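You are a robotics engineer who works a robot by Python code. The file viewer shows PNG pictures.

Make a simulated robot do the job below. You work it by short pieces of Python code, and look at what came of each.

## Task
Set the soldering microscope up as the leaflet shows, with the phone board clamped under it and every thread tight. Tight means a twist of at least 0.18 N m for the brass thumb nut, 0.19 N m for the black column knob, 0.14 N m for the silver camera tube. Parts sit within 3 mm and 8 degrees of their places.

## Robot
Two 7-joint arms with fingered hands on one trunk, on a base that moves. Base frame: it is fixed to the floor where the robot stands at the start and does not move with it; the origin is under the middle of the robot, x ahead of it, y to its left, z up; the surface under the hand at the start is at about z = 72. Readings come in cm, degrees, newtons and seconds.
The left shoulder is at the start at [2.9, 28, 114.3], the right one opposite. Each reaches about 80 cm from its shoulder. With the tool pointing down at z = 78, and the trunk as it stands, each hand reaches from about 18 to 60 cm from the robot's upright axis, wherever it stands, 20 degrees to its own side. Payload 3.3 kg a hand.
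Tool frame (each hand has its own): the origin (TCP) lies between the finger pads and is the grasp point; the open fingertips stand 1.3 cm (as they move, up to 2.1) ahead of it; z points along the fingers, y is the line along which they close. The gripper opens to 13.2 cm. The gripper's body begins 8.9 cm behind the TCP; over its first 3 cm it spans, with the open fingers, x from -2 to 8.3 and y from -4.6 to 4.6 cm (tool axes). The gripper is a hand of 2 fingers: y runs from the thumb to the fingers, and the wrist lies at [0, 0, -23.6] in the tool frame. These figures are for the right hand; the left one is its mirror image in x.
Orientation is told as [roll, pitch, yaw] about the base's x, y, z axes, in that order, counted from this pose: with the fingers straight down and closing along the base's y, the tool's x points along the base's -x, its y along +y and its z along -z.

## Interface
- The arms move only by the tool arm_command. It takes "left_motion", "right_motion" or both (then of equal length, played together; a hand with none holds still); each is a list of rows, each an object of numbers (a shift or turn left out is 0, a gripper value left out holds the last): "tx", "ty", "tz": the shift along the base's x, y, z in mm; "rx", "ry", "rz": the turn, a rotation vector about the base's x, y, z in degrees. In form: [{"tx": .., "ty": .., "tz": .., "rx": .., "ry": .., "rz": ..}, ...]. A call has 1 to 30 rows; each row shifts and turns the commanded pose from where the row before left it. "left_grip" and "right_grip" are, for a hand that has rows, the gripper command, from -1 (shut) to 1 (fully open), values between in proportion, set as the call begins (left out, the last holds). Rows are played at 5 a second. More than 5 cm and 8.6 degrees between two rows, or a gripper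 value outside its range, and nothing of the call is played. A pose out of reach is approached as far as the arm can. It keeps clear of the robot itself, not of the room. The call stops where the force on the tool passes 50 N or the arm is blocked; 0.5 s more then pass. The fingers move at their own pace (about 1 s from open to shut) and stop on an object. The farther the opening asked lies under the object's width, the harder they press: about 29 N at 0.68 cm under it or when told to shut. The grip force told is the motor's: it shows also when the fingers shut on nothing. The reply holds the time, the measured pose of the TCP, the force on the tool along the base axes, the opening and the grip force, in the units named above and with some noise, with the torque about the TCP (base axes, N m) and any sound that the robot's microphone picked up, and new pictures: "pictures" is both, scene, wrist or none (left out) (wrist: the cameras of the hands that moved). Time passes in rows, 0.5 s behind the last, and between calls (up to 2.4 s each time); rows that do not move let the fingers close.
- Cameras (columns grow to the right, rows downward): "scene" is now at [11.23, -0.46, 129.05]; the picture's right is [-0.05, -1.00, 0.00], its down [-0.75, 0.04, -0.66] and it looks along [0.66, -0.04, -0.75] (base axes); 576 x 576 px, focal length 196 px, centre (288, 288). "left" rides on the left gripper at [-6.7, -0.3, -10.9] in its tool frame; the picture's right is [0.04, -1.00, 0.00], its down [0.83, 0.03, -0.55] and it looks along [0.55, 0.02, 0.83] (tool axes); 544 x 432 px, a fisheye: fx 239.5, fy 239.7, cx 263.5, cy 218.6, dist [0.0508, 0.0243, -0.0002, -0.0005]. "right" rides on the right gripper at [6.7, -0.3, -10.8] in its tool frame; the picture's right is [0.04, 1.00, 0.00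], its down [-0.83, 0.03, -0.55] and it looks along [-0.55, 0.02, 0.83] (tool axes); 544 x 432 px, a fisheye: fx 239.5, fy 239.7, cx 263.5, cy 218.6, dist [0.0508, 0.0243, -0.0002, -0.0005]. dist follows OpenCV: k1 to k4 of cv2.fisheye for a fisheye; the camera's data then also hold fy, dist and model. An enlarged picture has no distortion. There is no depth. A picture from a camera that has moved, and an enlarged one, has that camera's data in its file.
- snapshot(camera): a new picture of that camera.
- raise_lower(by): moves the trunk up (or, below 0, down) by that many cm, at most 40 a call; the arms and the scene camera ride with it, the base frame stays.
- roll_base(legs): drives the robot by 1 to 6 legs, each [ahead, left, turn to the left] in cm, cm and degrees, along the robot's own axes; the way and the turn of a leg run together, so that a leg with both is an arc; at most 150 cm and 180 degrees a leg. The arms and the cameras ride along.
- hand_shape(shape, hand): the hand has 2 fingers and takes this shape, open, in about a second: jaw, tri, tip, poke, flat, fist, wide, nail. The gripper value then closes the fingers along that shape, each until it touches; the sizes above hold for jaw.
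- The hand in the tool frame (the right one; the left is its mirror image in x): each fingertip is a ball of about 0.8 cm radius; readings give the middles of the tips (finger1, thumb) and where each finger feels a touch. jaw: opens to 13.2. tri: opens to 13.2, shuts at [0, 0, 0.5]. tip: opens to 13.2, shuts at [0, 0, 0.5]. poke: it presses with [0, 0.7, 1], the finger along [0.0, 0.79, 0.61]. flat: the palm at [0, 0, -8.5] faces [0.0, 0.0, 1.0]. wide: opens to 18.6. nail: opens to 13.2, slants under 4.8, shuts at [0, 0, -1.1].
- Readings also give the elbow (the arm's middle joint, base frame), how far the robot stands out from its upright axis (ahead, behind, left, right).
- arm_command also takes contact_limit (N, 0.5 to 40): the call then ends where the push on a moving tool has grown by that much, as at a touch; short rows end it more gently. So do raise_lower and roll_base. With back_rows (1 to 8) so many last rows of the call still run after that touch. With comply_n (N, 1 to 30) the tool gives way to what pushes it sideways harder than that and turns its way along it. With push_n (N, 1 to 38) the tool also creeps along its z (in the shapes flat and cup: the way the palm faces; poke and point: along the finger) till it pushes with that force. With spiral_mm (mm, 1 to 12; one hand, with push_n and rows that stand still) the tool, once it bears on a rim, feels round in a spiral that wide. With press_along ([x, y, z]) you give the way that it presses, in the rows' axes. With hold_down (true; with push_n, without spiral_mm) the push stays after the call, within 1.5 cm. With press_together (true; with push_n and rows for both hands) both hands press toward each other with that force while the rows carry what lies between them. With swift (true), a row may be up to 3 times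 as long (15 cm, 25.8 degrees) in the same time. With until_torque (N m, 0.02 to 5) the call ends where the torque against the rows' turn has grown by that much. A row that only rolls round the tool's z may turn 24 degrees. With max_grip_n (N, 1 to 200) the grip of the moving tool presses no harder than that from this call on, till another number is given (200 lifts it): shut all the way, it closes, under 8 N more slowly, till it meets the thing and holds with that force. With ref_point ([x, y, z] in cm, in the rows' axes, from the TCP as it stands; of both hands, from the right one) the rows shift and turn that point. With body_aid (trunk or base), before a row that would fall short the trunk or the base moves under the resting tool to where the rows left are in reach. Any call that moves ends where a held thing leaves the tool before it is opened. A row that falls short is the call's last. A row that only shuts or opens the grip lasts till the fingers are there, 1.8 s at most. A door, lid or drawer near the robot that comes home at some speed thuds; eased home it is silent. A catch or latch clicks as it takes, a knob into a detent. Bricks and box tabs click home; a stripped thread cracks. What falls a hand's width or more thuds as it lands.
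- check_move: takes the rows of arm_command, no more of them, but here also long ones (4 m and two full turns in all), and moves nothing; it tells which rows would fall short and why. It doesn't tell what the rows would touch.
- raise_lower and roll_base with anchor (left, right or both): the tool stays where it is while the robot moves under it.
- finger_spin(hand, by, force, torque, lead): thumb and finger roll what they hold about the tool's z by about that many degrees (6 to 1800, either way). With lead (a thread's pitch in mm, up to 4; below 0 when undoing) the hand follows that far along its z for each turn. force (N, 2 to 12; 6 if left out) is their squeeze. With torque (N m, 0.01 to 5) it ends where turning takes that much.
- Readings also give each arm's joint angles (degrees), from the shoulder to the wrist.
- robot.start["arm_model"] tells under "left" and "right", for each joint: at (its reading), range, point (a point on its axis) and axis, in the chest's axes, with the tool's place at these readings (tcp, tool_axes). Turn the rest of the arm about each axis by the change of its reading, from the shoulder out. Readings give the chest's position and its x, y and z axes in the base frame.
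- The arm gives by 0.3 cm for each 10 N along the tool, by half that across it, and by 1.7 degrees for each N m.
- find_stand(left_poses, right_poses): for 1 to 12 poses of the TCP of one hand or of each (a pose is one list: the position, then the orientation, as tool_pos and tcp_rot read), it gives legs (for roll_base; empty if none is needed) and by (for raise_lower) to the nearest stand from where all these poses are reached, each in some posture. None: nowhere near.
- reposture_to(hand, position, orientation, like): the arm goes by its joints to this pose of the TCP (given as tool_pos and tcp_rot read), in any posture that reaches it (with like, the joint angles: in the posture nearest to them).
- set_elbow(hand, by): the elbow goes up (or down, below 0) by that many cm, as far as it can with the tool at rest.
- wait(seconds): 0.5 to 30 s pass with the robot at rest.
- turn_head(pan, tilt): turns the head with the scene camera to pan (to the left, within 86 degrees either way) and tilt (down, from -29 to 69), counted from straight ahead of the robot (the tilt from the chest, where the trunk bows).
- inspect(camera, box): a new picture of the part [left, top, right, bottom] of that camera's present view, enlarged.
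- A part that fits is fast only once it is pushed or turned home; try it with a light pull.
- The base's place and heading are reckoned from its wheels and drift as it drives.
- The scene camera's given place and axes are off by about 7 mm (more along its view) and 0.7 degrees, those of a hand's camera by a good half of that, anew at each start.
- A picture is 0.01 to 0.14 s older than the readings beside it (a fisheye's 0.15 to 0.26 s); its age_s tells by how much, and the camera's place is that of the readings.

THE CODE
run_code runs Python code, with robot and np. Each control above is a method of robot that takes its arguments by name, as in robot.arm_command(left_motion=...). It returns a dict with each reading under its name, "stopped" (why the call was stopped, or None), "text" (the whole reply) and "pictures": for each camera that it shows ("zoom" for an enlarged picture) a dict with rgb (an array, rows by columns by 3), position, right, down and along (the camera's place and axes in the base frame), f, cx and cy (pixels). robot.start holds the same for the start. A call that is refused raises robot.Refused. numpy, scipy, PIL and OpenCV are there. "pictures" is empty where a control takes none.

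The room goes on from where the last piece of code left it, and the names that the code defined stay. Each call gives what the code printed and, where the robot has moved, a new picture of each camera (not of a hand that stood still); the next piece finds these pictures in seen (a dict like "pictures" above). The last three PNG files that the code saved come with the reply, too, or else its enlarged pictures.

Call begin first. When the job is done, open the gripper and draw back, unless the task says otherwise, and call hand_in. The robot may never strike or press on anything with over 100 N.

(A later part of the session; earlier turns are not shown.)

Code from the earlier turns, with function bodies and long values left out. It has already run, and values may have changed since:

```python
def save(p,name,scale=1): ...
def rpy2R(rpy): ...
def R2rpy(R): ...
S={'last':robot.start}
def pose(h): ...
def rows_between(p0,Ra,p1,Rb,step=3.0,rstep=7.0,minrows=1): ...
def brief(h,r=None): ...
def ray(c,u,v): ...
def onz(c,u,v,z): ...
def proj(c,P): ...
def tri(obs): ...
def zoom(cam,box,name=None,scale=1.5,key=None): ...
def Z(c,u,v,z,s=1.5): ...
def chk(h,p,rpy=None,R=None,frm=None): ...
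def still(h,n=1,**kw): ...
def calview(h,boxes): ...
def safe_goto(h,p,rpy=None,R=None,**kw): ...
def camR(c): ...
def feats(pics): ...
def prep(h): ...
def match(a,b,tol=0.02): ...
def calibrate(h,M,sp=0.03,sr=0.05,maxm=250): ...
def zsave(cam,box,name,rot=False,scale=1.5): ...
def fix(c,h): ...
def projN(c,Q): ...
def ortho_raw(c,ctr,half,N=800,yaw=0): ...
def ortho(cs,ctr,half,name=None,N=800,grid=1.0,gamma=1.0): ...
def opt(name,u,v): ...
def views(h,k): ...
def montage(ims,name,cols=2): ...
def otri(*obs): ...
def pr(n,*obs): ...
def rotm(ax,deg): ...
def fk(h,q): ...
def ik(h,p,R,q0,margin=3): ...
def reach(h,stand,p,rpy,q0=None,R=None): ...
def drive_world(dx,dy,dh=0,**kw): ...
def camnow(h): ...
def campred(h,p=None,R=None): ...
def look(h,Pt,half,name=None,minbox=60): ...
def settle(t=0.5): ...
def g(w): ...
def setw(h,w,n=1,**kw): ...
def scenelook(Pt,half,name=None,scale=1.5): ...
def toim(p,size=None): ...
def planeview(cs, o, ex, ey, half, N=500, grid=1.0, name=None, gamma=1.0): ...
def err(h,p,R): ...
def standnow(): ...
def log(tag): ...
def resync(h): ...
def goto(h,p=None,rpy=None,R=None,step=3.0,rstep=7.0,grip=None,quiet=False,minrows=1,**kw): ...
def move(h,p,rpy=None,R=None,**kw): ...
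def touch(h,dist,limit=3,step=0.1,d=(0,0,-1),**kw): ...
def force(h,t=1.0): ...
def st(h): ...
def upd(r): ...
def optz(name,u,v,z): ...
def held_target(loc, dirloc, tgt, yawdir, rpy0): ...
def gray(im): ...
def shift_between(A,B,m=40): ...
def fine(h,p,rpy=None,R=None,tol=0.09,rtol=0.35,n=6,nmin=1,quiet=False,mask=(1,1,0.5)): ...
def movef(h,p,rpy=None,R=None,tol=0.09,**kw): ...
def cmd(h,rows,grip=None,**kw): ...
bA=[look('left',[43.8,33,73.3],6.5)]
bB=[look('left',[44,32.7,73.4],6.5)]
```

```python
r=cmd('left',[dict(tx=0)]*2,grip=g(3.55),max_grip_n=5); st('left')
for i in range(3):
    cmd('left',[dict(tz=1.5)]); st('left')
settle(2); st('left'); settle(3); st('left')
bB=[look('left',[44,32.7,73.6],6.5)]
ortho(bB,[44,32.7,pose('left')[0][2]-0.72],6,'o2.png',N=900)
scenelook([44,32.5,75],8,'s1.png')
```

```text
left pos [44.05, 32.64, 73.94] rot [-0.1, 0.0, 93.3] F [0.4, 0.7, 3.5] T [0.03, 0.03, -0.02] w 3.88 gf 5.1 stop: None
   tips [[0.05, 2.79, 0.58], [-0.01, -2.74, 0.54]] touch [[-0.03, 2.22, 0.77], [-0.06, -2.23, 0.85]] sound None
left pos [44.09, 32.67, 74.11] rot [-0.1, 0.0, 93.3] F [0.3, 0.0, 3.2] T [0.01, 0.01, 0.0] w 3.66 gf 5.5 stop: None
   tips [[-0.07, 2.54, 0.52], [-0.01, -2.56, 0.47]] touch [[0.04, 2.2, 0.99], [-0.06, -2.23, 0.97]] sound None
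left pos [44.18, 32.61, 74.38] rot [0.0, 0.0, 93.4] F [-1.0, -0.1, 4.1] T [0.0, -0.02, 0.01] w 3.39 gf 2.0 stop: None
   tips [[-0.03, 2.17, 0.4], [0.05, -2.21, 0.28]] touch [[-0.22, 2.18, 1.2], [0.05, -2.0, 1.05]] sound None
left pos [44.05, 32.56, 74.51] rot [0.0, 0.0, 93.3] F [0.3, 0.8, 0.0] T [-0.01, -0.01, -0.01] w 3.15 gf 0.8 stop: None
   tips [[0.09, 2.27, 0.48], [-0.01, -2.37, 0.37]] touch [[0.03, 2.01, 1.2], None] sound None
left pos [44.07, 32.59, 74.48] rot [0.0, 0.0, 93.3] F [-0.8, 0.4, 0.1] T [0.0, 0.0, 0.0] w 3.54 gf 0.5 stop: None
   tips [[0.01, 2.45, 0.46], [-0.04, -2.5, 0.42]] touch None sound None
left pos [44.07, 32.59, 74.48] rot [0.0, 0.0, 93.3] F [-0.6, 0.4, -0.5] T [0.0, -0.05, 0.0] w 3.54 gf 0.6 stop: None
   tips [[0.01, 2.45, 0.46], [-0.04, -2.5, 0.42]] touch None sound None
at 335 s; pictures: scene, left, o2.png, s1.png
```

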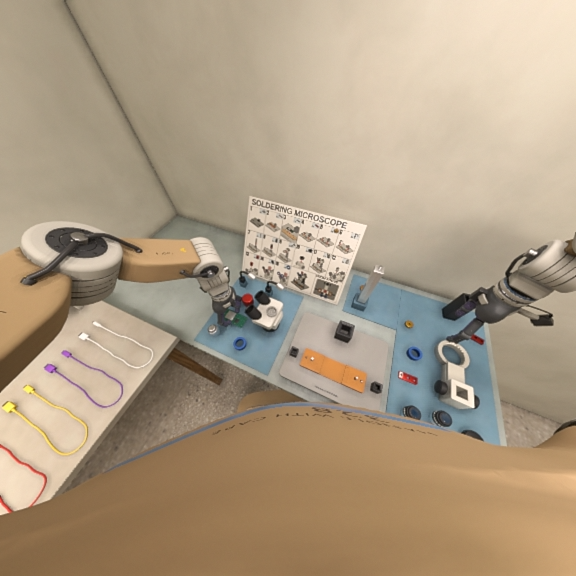

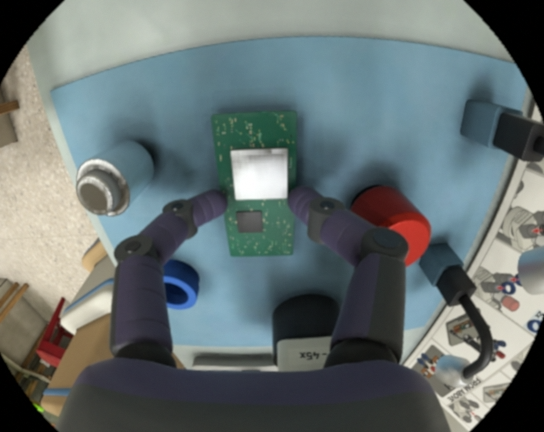

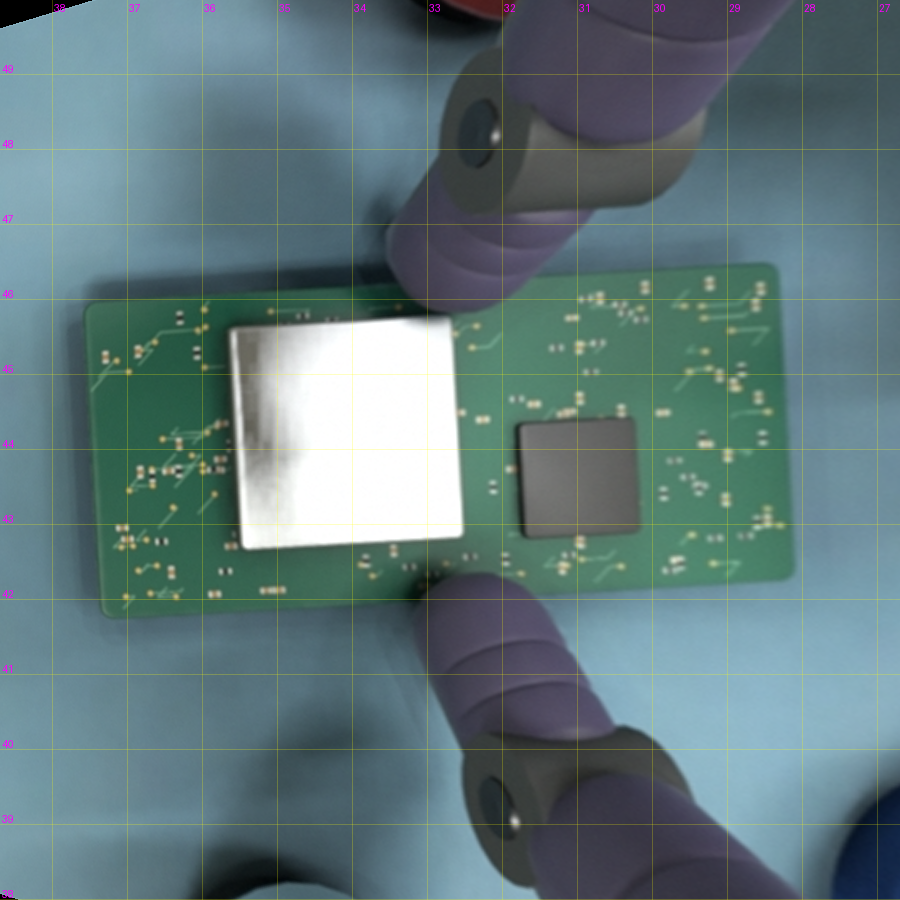

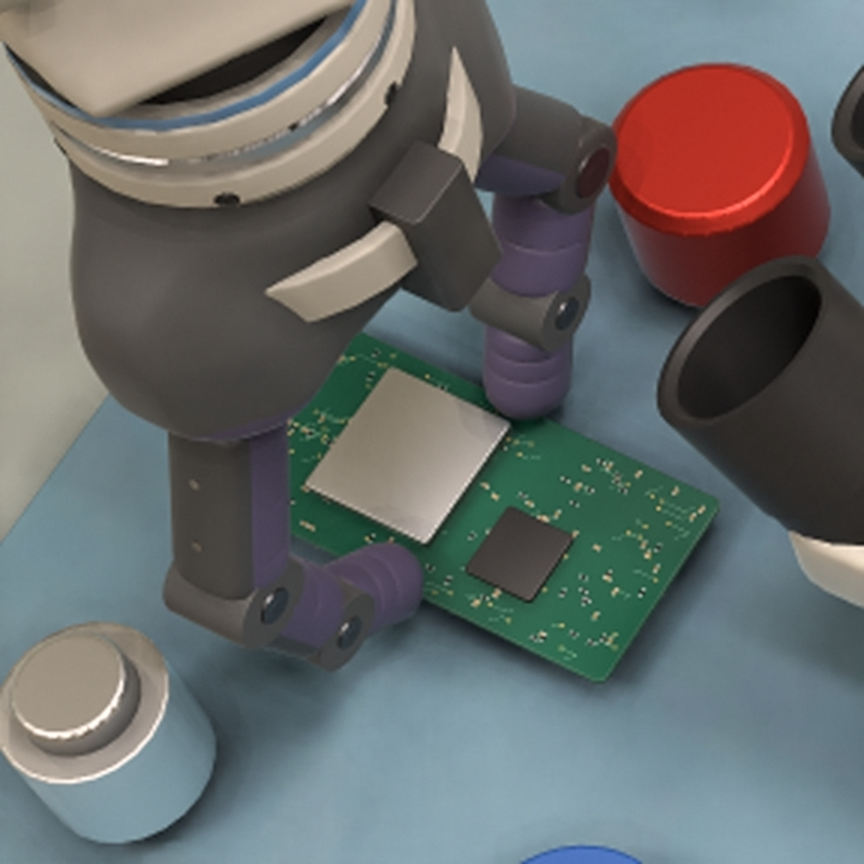

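```python
setw('left',5.3,2); resync('left'); move('left',[44.07,32.7,82],step=1.0)
upd(robot.hand_shape(shape='nail',hand='left')) if False else None
move('left',[42,38,90],[0,0,93])
upd(robot.hand_shape(shape='nail',hand='left'))
ims=[]
for w in (6.5,5.6,4.8,4.0):
    r=setw('left',w,3); settle()
    p,R=pose('left'); c=fix(robot.inspect(camera='left',box=[110,120,420,430])['pictures']['zoom'],'left')
    ims.append(planeview(c,p+R@np.array([-0.9,0,-3]),R[:,1],R[:,2],7.5,N=600,gamma=0.6)); print(w,S['last']['left_gripper_width'],S['last']['left_fingertips'])
montage(ims,'m1.png',2)
scenelook(pose('left')[0]+[0,0,3],8,'s1.png')
```

```text
6.5 6.55 [[0.01, 3.98, 0.0], [-0.05, -4.09, 0.02]]
5.6 5.55 [[-0.01, 3.64, -0.58], [-0.03, -3.71, -0.62]]
4.8 4.87 [[0.04, 3.2, -1.11], [0.04, -3.33, -1.21]]
4.0 4.04 [[0.03, 2.8, -1.09], [-0.04, -2.95, -1.04]]
at 350 s; pictures: scene, left, m1.png, s1.png
```

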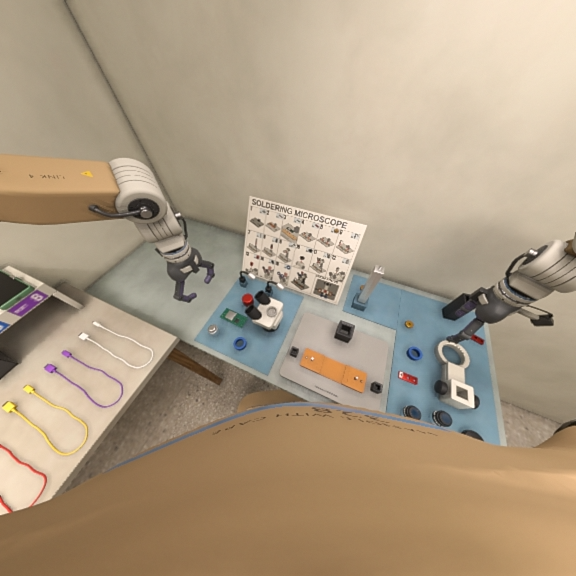

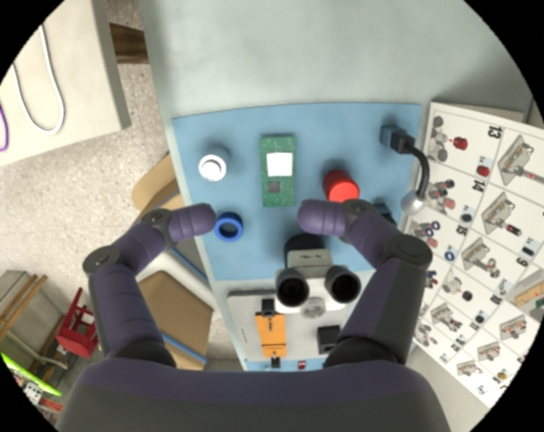

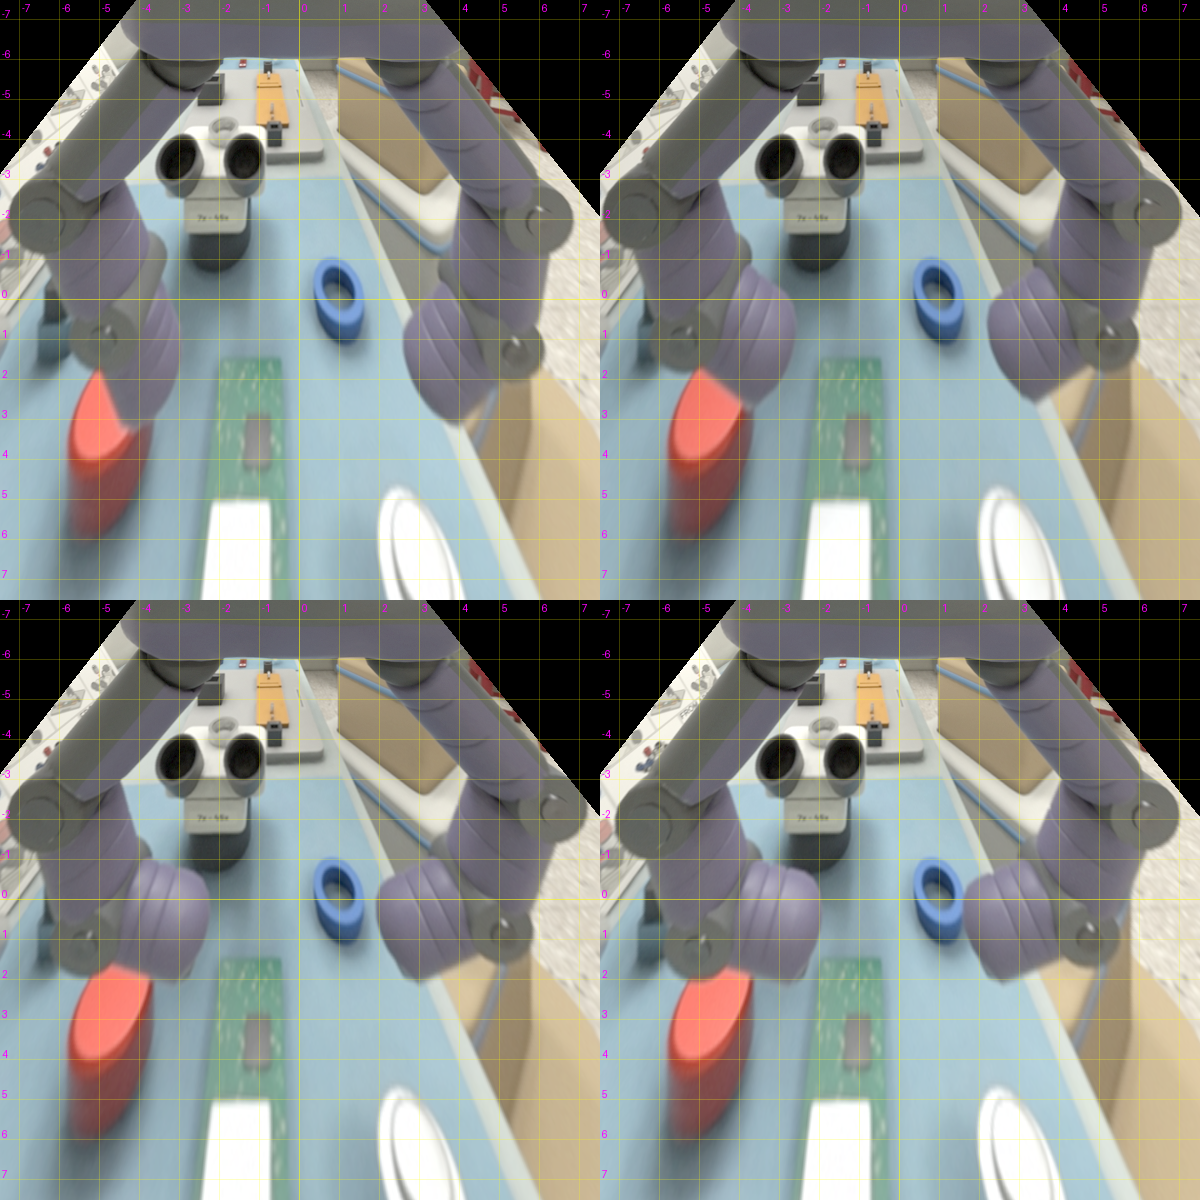

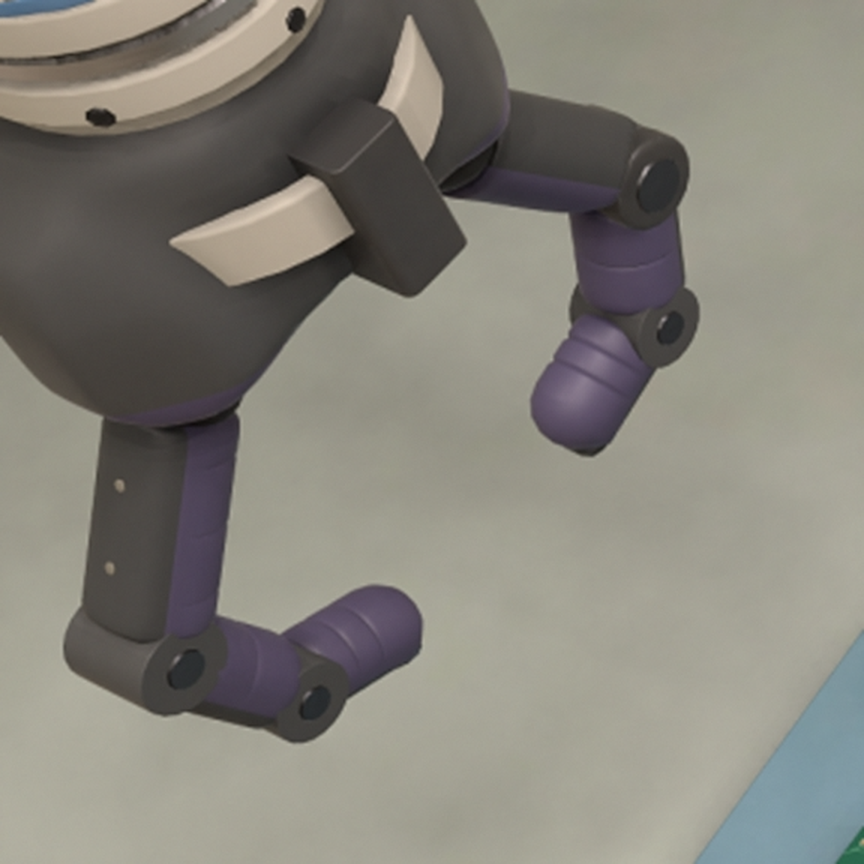

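```python
upd(robot.hand_shape(shape='jaw',hand='left')); setw('left',13.2)
move('left',[47,38,93],[0,0,93]); settle()
LA=[look('left',p_,7) for p_ in ([55,38,77],[55,29,77],[45,30,75])]
ortho(LA,[53,33,77],11,'o1.png',N=1100)
move('left',[44,34,94],[0,0,183]); settle()
LB=[look('left',p_,7) for p_ in ([56,38,77],[56,28,77],[47,32,75])]
ortho(LB,[53,33,77],11,'o2.png',N=1100)
scenelook([56,33,77],9,'s1.png')
```

```text
at 356 s; pictures: scene, left, o1.png, o2.png, s1.png
```

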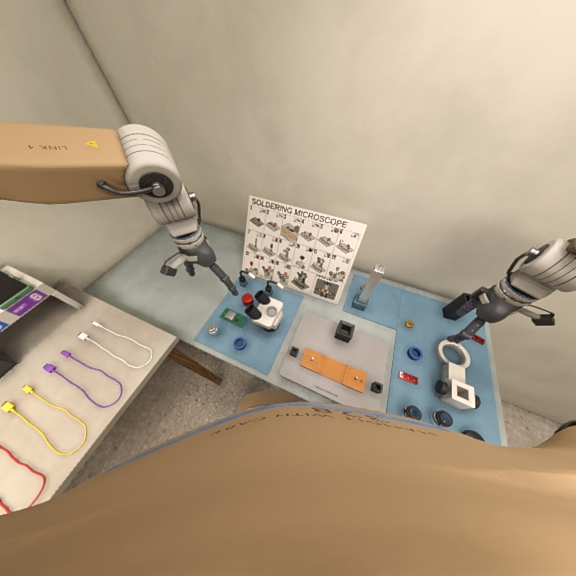

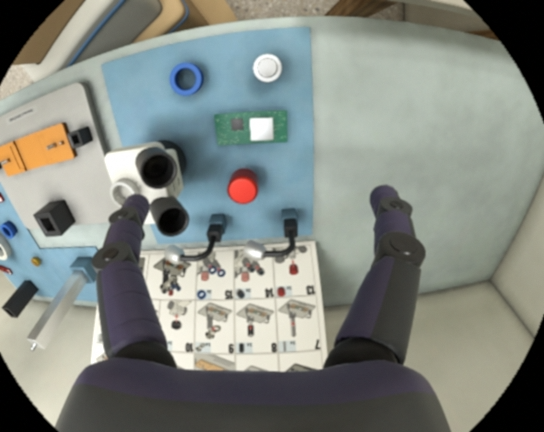

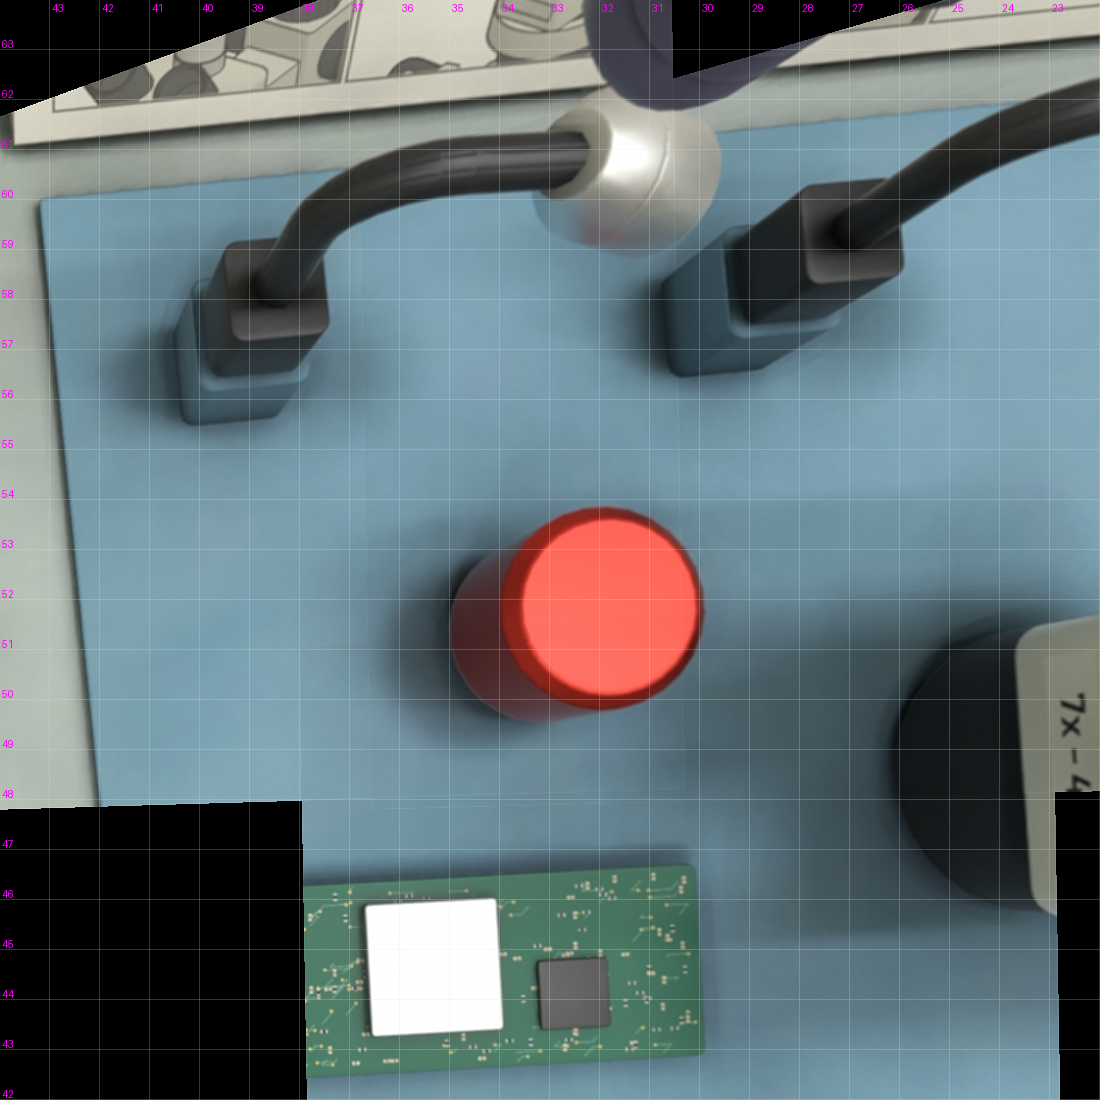

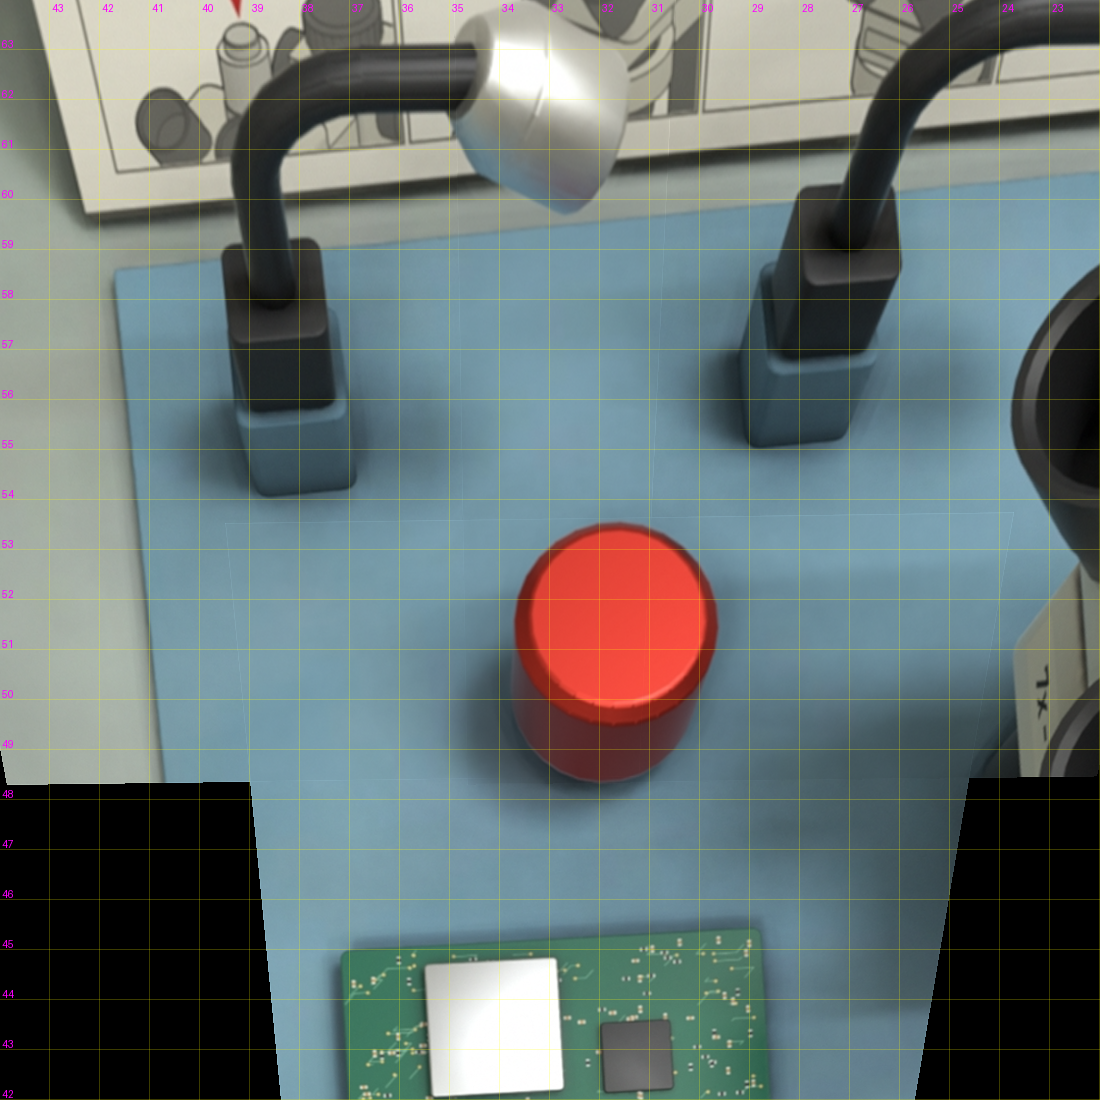

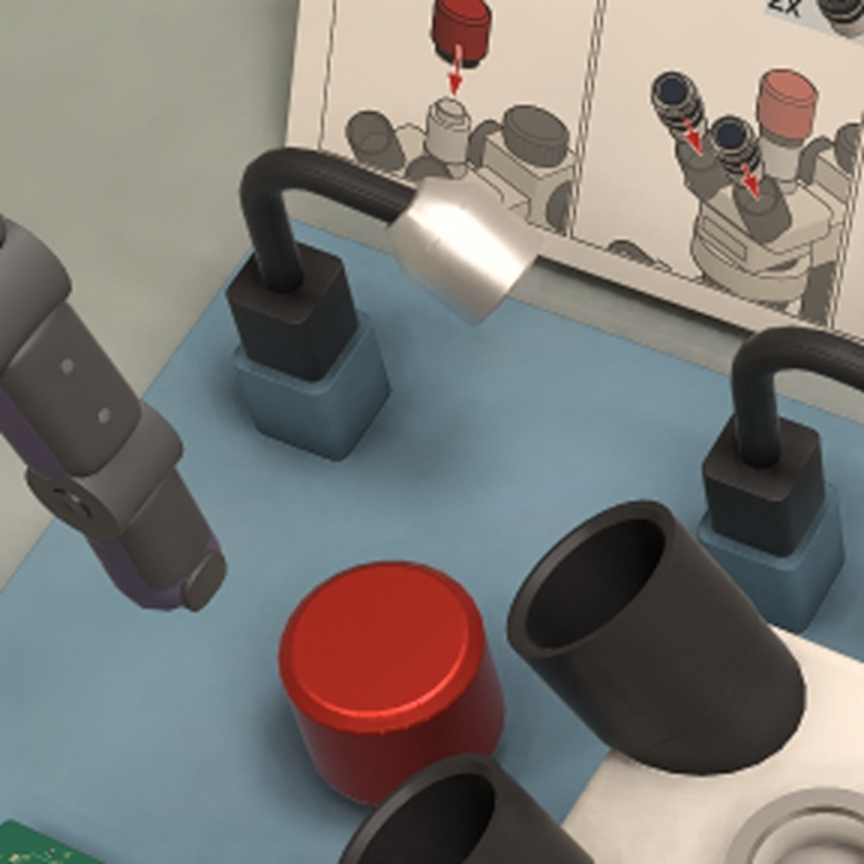

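```python
a,b='o1.png','o2.png'
pr('cap top',(a,609,607),(b,618,618))
pr('lamp1 head',(a,628,172),(b,541,103))
pr('lamp1 neck-head',(a,575,163),(b,467,80))
pr('lamp1 block FR',(a,329,327),(b,328,331))
pr('lamp1 block BL',(a,225,247),(b,221,249))
pr('lamp2 block FR',(a,904,269),(b,901,272))
pr('lamp2 block BL',(a,801,190),(b,799,193))
pr('stand1 top FL',(a,203,388),(b,237,417))
move('left',[48,35,92],[0,0,70],grip=g(5.0))
movef('left',[51.75,31.75,84],[0,0,70]); 
r=goto('left',[51.75,31.75,79],step=0.4,contact_limit=2.5); settle()
c=look('left',[51.8,31.7,77],5); ortho(c,[51.75,31.75,76.75],4,'o1.png',N=640)
scenelook([52,31,81],9,'s1.png')
```

```text
cap top [51.93  31.562 76.438] [0.021, 0.021]
lamp1 head [58.629 33.318 80.844] [0.031, 0.031]
lamp1 neck-head [58.389 34.577 81.593] [0.053, 0.053]
lamp1 block FR [57.445 37.418 76.94 ] [0.033, 0.033]
lamp1 block BL [58.977 39.533 77.093] [0.038, 0.038]
lamp2 block FR [58.575 25.951 77.014] [0.034, 0.034]
lamp2 block BL [60.169 27.989 76.991] [0.029, 0.029]
stand1 top FL [56.883 39.593 75.067] [0.013, 0.013]
fine 1 [0.03 0.   0.08] [-0.068 -0.188 -0.1  ] F [0.7, -0.5, 0.3]
left pos [51.89, 31.76, 79.08] rot [0.2, 0.0, 70.0] F [1.3, 0.3, -0.1] T [0.03, 0.0, 0.02] w 4.89 gf 0.1 stop: None
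at 366 s; pictures: scene, left, o1.png, s1.png
```

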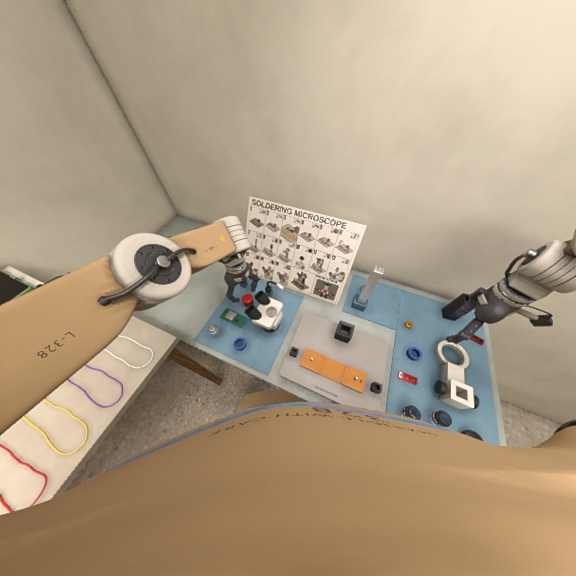

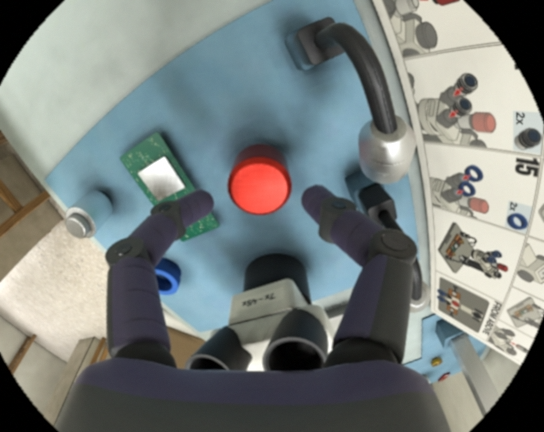

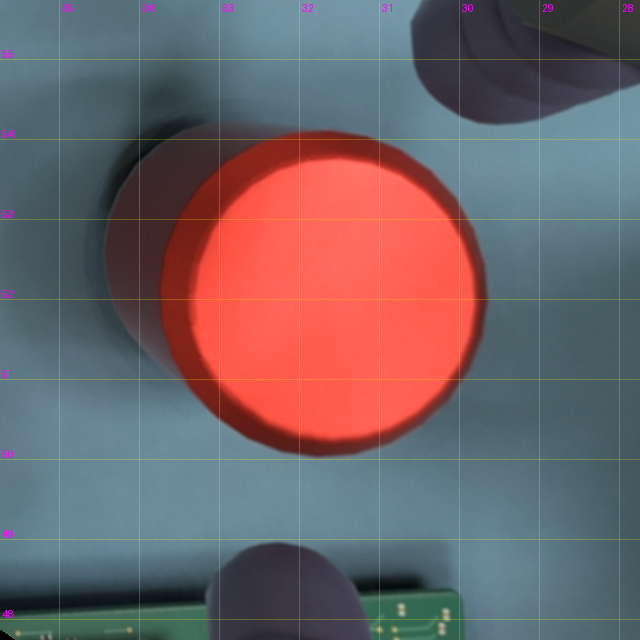

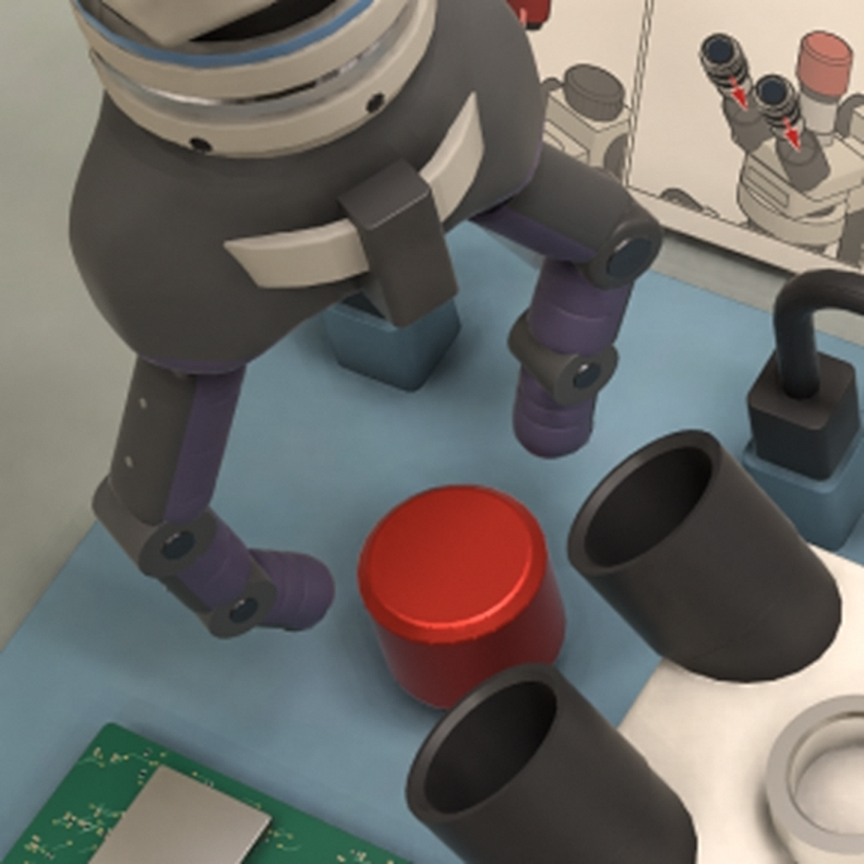

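```python
goto('left',[52.0,31.6,78.5],quiet=True)
r=goto('left',[52.0,31.6,75.9],step=0.25,contact_limit=2.5); settle()
if not r['stopped']:
    r=cmd('left',[dict(tx=0)]*4,grip=-1,max_grip_n=8); st('left'); zcap=pose('left')[0][2]
    cmd('left',[dict(tz=2.5)]*4); st('left'); settle(1); st('left')
scenelook([52,31,79],9,'s1.png')
```

```text
left pos [51.52, 31.42, 77.76] rot [-0.5, 0.3, 70.1] F [0.0, 0.6, -0.5] T [0.05, 0.01, -0.01] w 4.89 gf 0.0 stop: None
left pos [51.51, 31.57, 77.87] rot [-0.6, 0.3, 70.1] F [-0.3, -0.5, 2.2] T [0.0, -0.01, 0.0] w 2.69 gf 4.7 stop: None
   tips [[0.06, 1.95, 0.4], [-0.01, -1.99, 0.42]] touch [[0.04, 1.59, 1.21], [-0.1, -2.19, 1.18]] sound None
STOPPED: stopped in row 4 (left hand): the held thing left the tool; the commanded pose is now the measured one
left pos [51.57, 31.43, 78.49] rot [-0.5, 0.3, 70.1] F [-0.2, -0.1, 0.0] T [-0.01, 0.01, 0.01] w 0.99 gf 0.0 stop: stopped in row 4 (left hand): the held thing left the tool; the commanded pose is now the measured one
   tips [[-0.08, 1.17, 0.55], [-0.01, -1.42, 0.46]] touch None sound None
left pos [51.56, 31.42, 78.49] rot [-0.5, 0.3, 70.1] F [0.2, 0.7, -0.9] T [0.01, -0.02, 0.0] w 0.03 gf 7.7 stop: None
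   tips [[0.07, 0.5, 0.53], [-0.02, -0.62, 0.47]] touch None sound None
at 373 s; pictures: scene, left, s1.png
```

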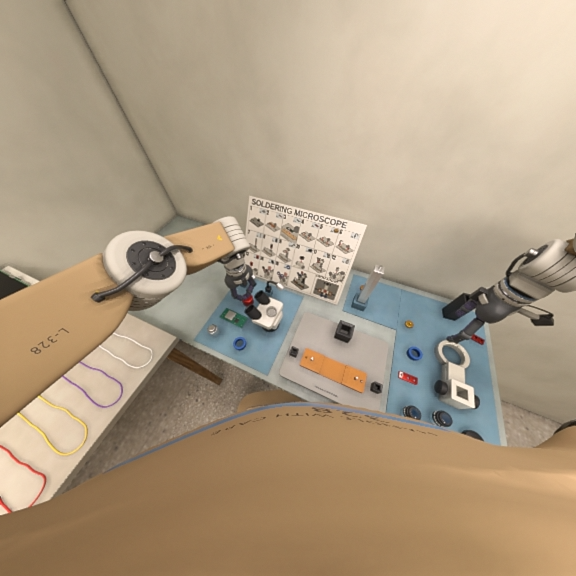

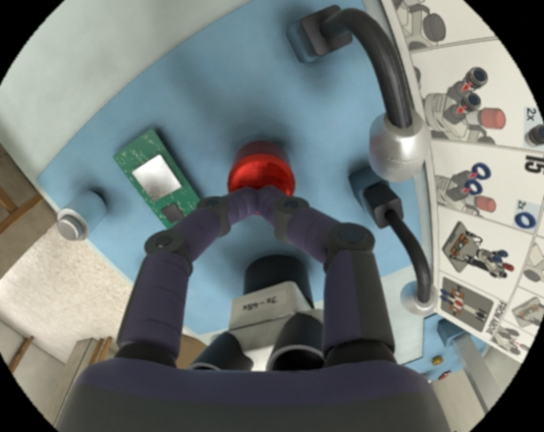

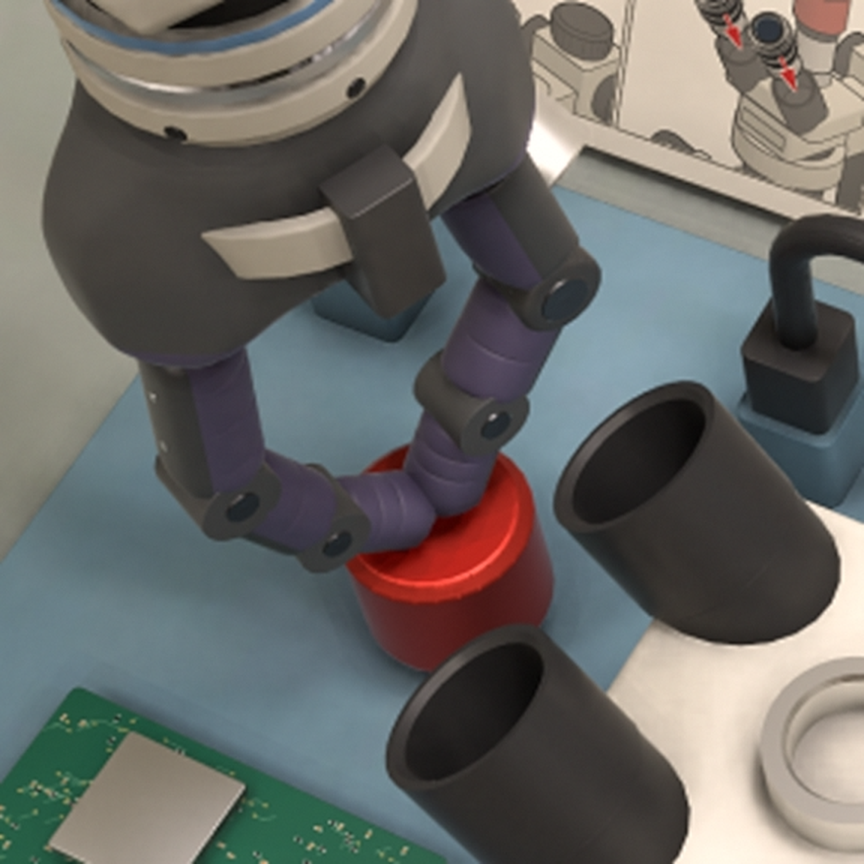

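```python
_goto0=goto
def goto(h,p=None,rpy=None,R=None,**kw):
    r=_goto0(h,p,rpy,R,**kw)
    if p is not None and not r['stopped'] and 'push_n' not in kw and 'comply_n' not in kw:
        e=np.linalg.norm(pose(h)[0]-np.array(p))
        if e>0.65:
            print(r['text'][-400:]); raise RuntimeError('fell short by %.2f'%e)
    return r
resync('left')
move('left',[51.3,31.5,81],[0,0,70],step=1.0)
r=upd(robot.raise_lower(by=-9,anchor='both')); print(r['stopped'],r['chest position']); brief('left'); brief('right'); resync('left'); resync('right')
setw('left',5.1,2)
print(chk('left',[52,31.6,75.5],[0,0,70])[:200]); 
movef('left',[52,31.6,79],[0,0,70],step=1); settle(); print(S['last']['left_joint angles'])
c=look('left',[51.8,31.7,77],5); ortho(c,[52,31.6,76.9],4,'o1.png',N=640)
```

```text
None [18.47, -4.67, 117.33]
left pos [51.21, 31.51, 81.02] rot [-0.3, -0.2, 70.2] F [0.3, 0.2, 0.2] T [-0.01, -0.02, 0.0] w 0.03 gf 7.6 stop: None
right pos [66.15, -28.3, 89.91] rot [-0.1, -0.2, 80.2] F [-0.2, -0.7, -0.2] T [-0.02, 0.01, 0.01] w 7.45 gf 0.0 stop: None
every row is in reach
left fingertips at the last pose, as now bent (base frame): [[49.0, 32.8, 74.9], [55.3, 30.5, 74.9]]
fine 5 [0.15 0.   0.06] [ 0.094 -0.034 -0.   ] F [-0.8, 0.0, 0.9]
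[92.6, -10.3, -129.7, 42.0, -61.2, 29.0, -84.7]
at 382 s; pictures: scene, left, o1.png
```

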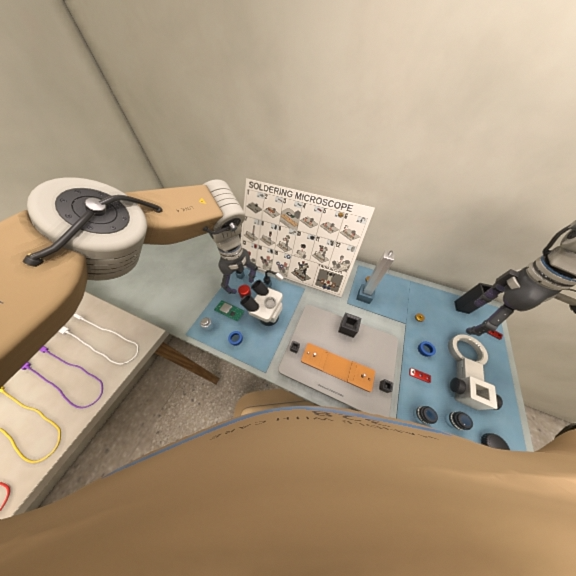

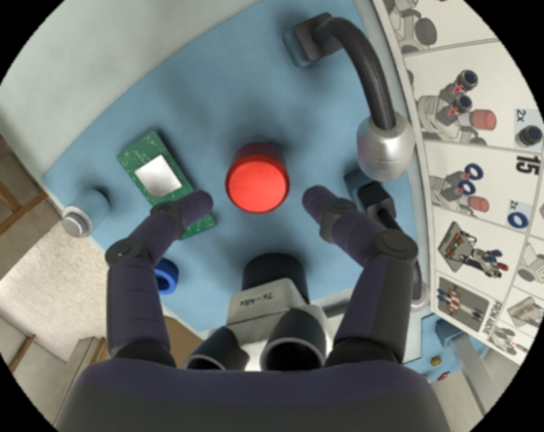

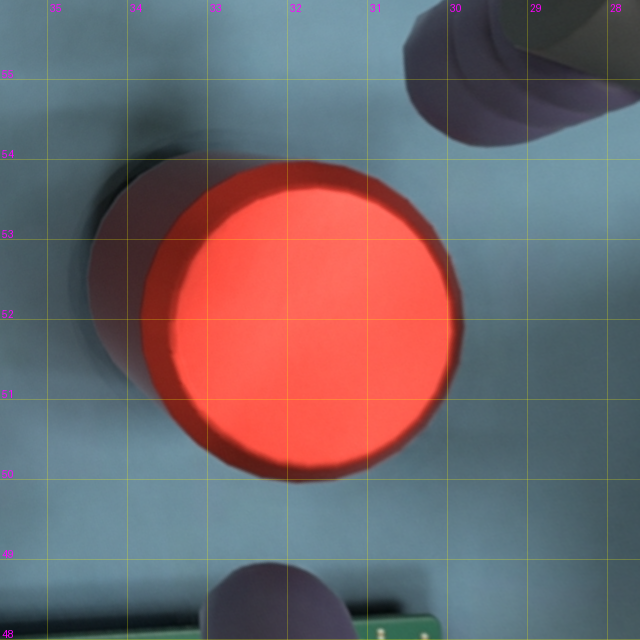

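```python
r=goto('left',[51.92,31.68,75.8],step=0.25,contact_limit=2.5); settle()
if not r['stopped']:
    r=cmd('left',[dict(tx=0)]*6,grip=-1,max_grip_n=8); st('left'); zcap=pose('left')[0][2]
    cmd('left',[dict(tz=2.5)]*4); st('left'); settle(1); st('left')
scenelook([52,31,79],9,'s1.png')
```

```text
left pos [51.82, 31.58, 75.67] rot [0.1, 0.1, 69.9] F [0.6, 0.2, 0.1] T [-0.04, 0.0, 0.0] w 5.02 gf 0.1 stop: None
left pos [51.83, 31.58, 75.66] rot [0.0, 0.1, 69.9] F [-0.5, -0.5, -0.1] T [0.0, -0.01, 0.02] w 3.72 gf 8.1 stop: None
   tips [[-0.07, 2.6, 0.48], [0.02, -2.67, 0.42]] touch [[0.05, 2.02, 0.53], [-0.02, -2.11, 0.32]] sound None
left pos [51.93, 31.69, 76.73] rot [0.0, 0.1, 69.9] F [0.4, 0.8, -1.2] T [-0.03, 0.01, 0.0] w 3.72 gf 8.4 stop: None
   tips [[-0.07, 2.6, 0.48], [0.02, -2.67, 0.42]] touch [[0.0, 1.95, 0.46], [0.03, -2.04, 0.35]] sound None
left pos [51.93, 31.69, 76.73] rot [0.0, 0.1, 69.9] F [0.5, 0.3, -0.5] T [-0.03, 0.05, -0.02] w 3.72 gf 8.1 stop: None
   tips [[-0.07, 2.6, 0.48], [0.02, -2.67, 0.42]] touch [[0.06, 2.03, 0.5], [0.0, -2.06, 0.4]] sound None
at 390 s; pictures: scene, left, s1.png
```

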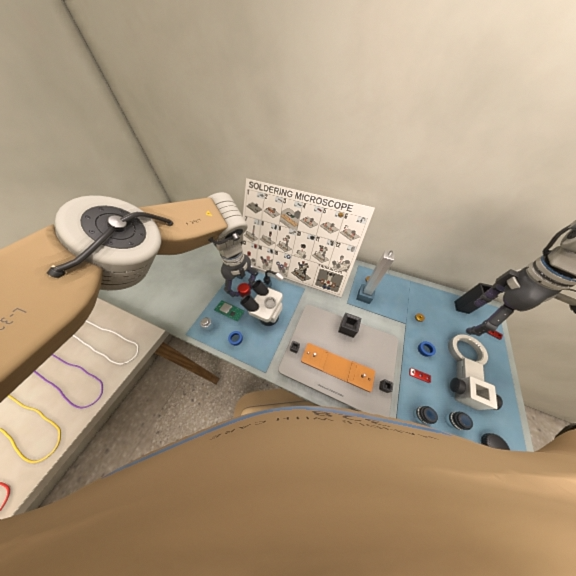

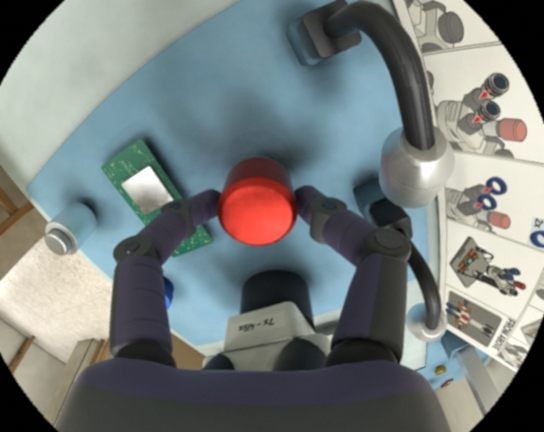

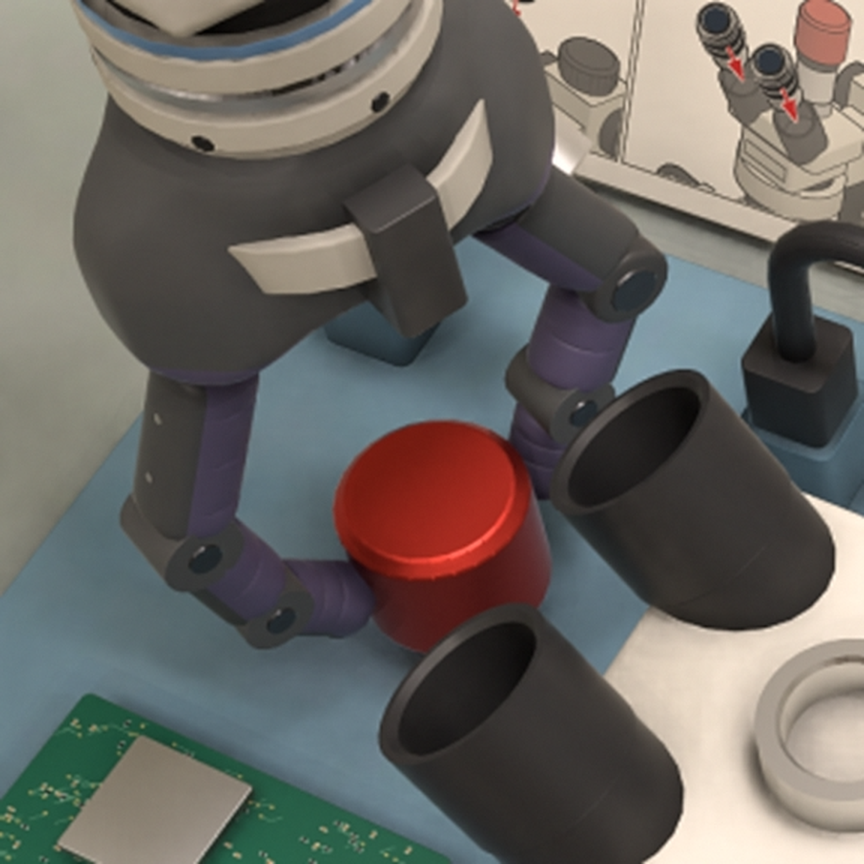

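```python
move('left',[51.5,31.7,80.5],step=1.2); move('left',[46,33,82],step=1.5); move('left',[43,46.5,82],[0,0,93],step=2)
movef('left',[43,46.5,76.3],[0,0,93],step=1.2)
r=touch('left',1.4,2.0,0.06); settle(); st('left')
if r['stopped']:
    setw('left',5.6,2); st('left'); move('left',[43,46.5,84],step=1.2)
scenelook([43,44,76],9,'s1.png')
```

```text
fine 4 [-0.03 -0.06  0.05] [-0.105  0.095  0.   ] F [0.0, -0.7, -1.2]
left pos [43.05, 46.69, 75.26] rot [-0.1, -0.1, 93.0] F [0.7, -0.3, -0.2] T [0.0, -0.02, 0.01] w 3.77 gf 8.0 stop: stopped in row 24 (left hand): the force on the tool changed by as much as was asked; the commanded pose now lies on the row's line, as far along as the tool got
left pos [43.06, 46.67, 75.26] rot [-0.1, -0.1, 93.0] F [-0.1, 0.5, -0.8] T [0.02, -0.04, 0.02] w 3.77 gf 8.1 stop: None
   tips [[-0.07, 2.6, 0.48], [0.02, -2.67, 0.42]] touch [[-0.01, 2.17, 0.48], [-0.04, -2.09, 0.35]] sound None
left pos [43.07, 46.68, 75.29] rot [-0.1, -0.1, 93.0] F [-0.6, -0.7, -0.3] T [-0.02, 0.03, 0.0] w 5.58 gf 0.1 stop: None
   tips [[0.01, 3.55, 0.5], [0.02, -3.73, 0.42]] touch None sound None
at 408 s; pictures: scene, left, s1.png
```

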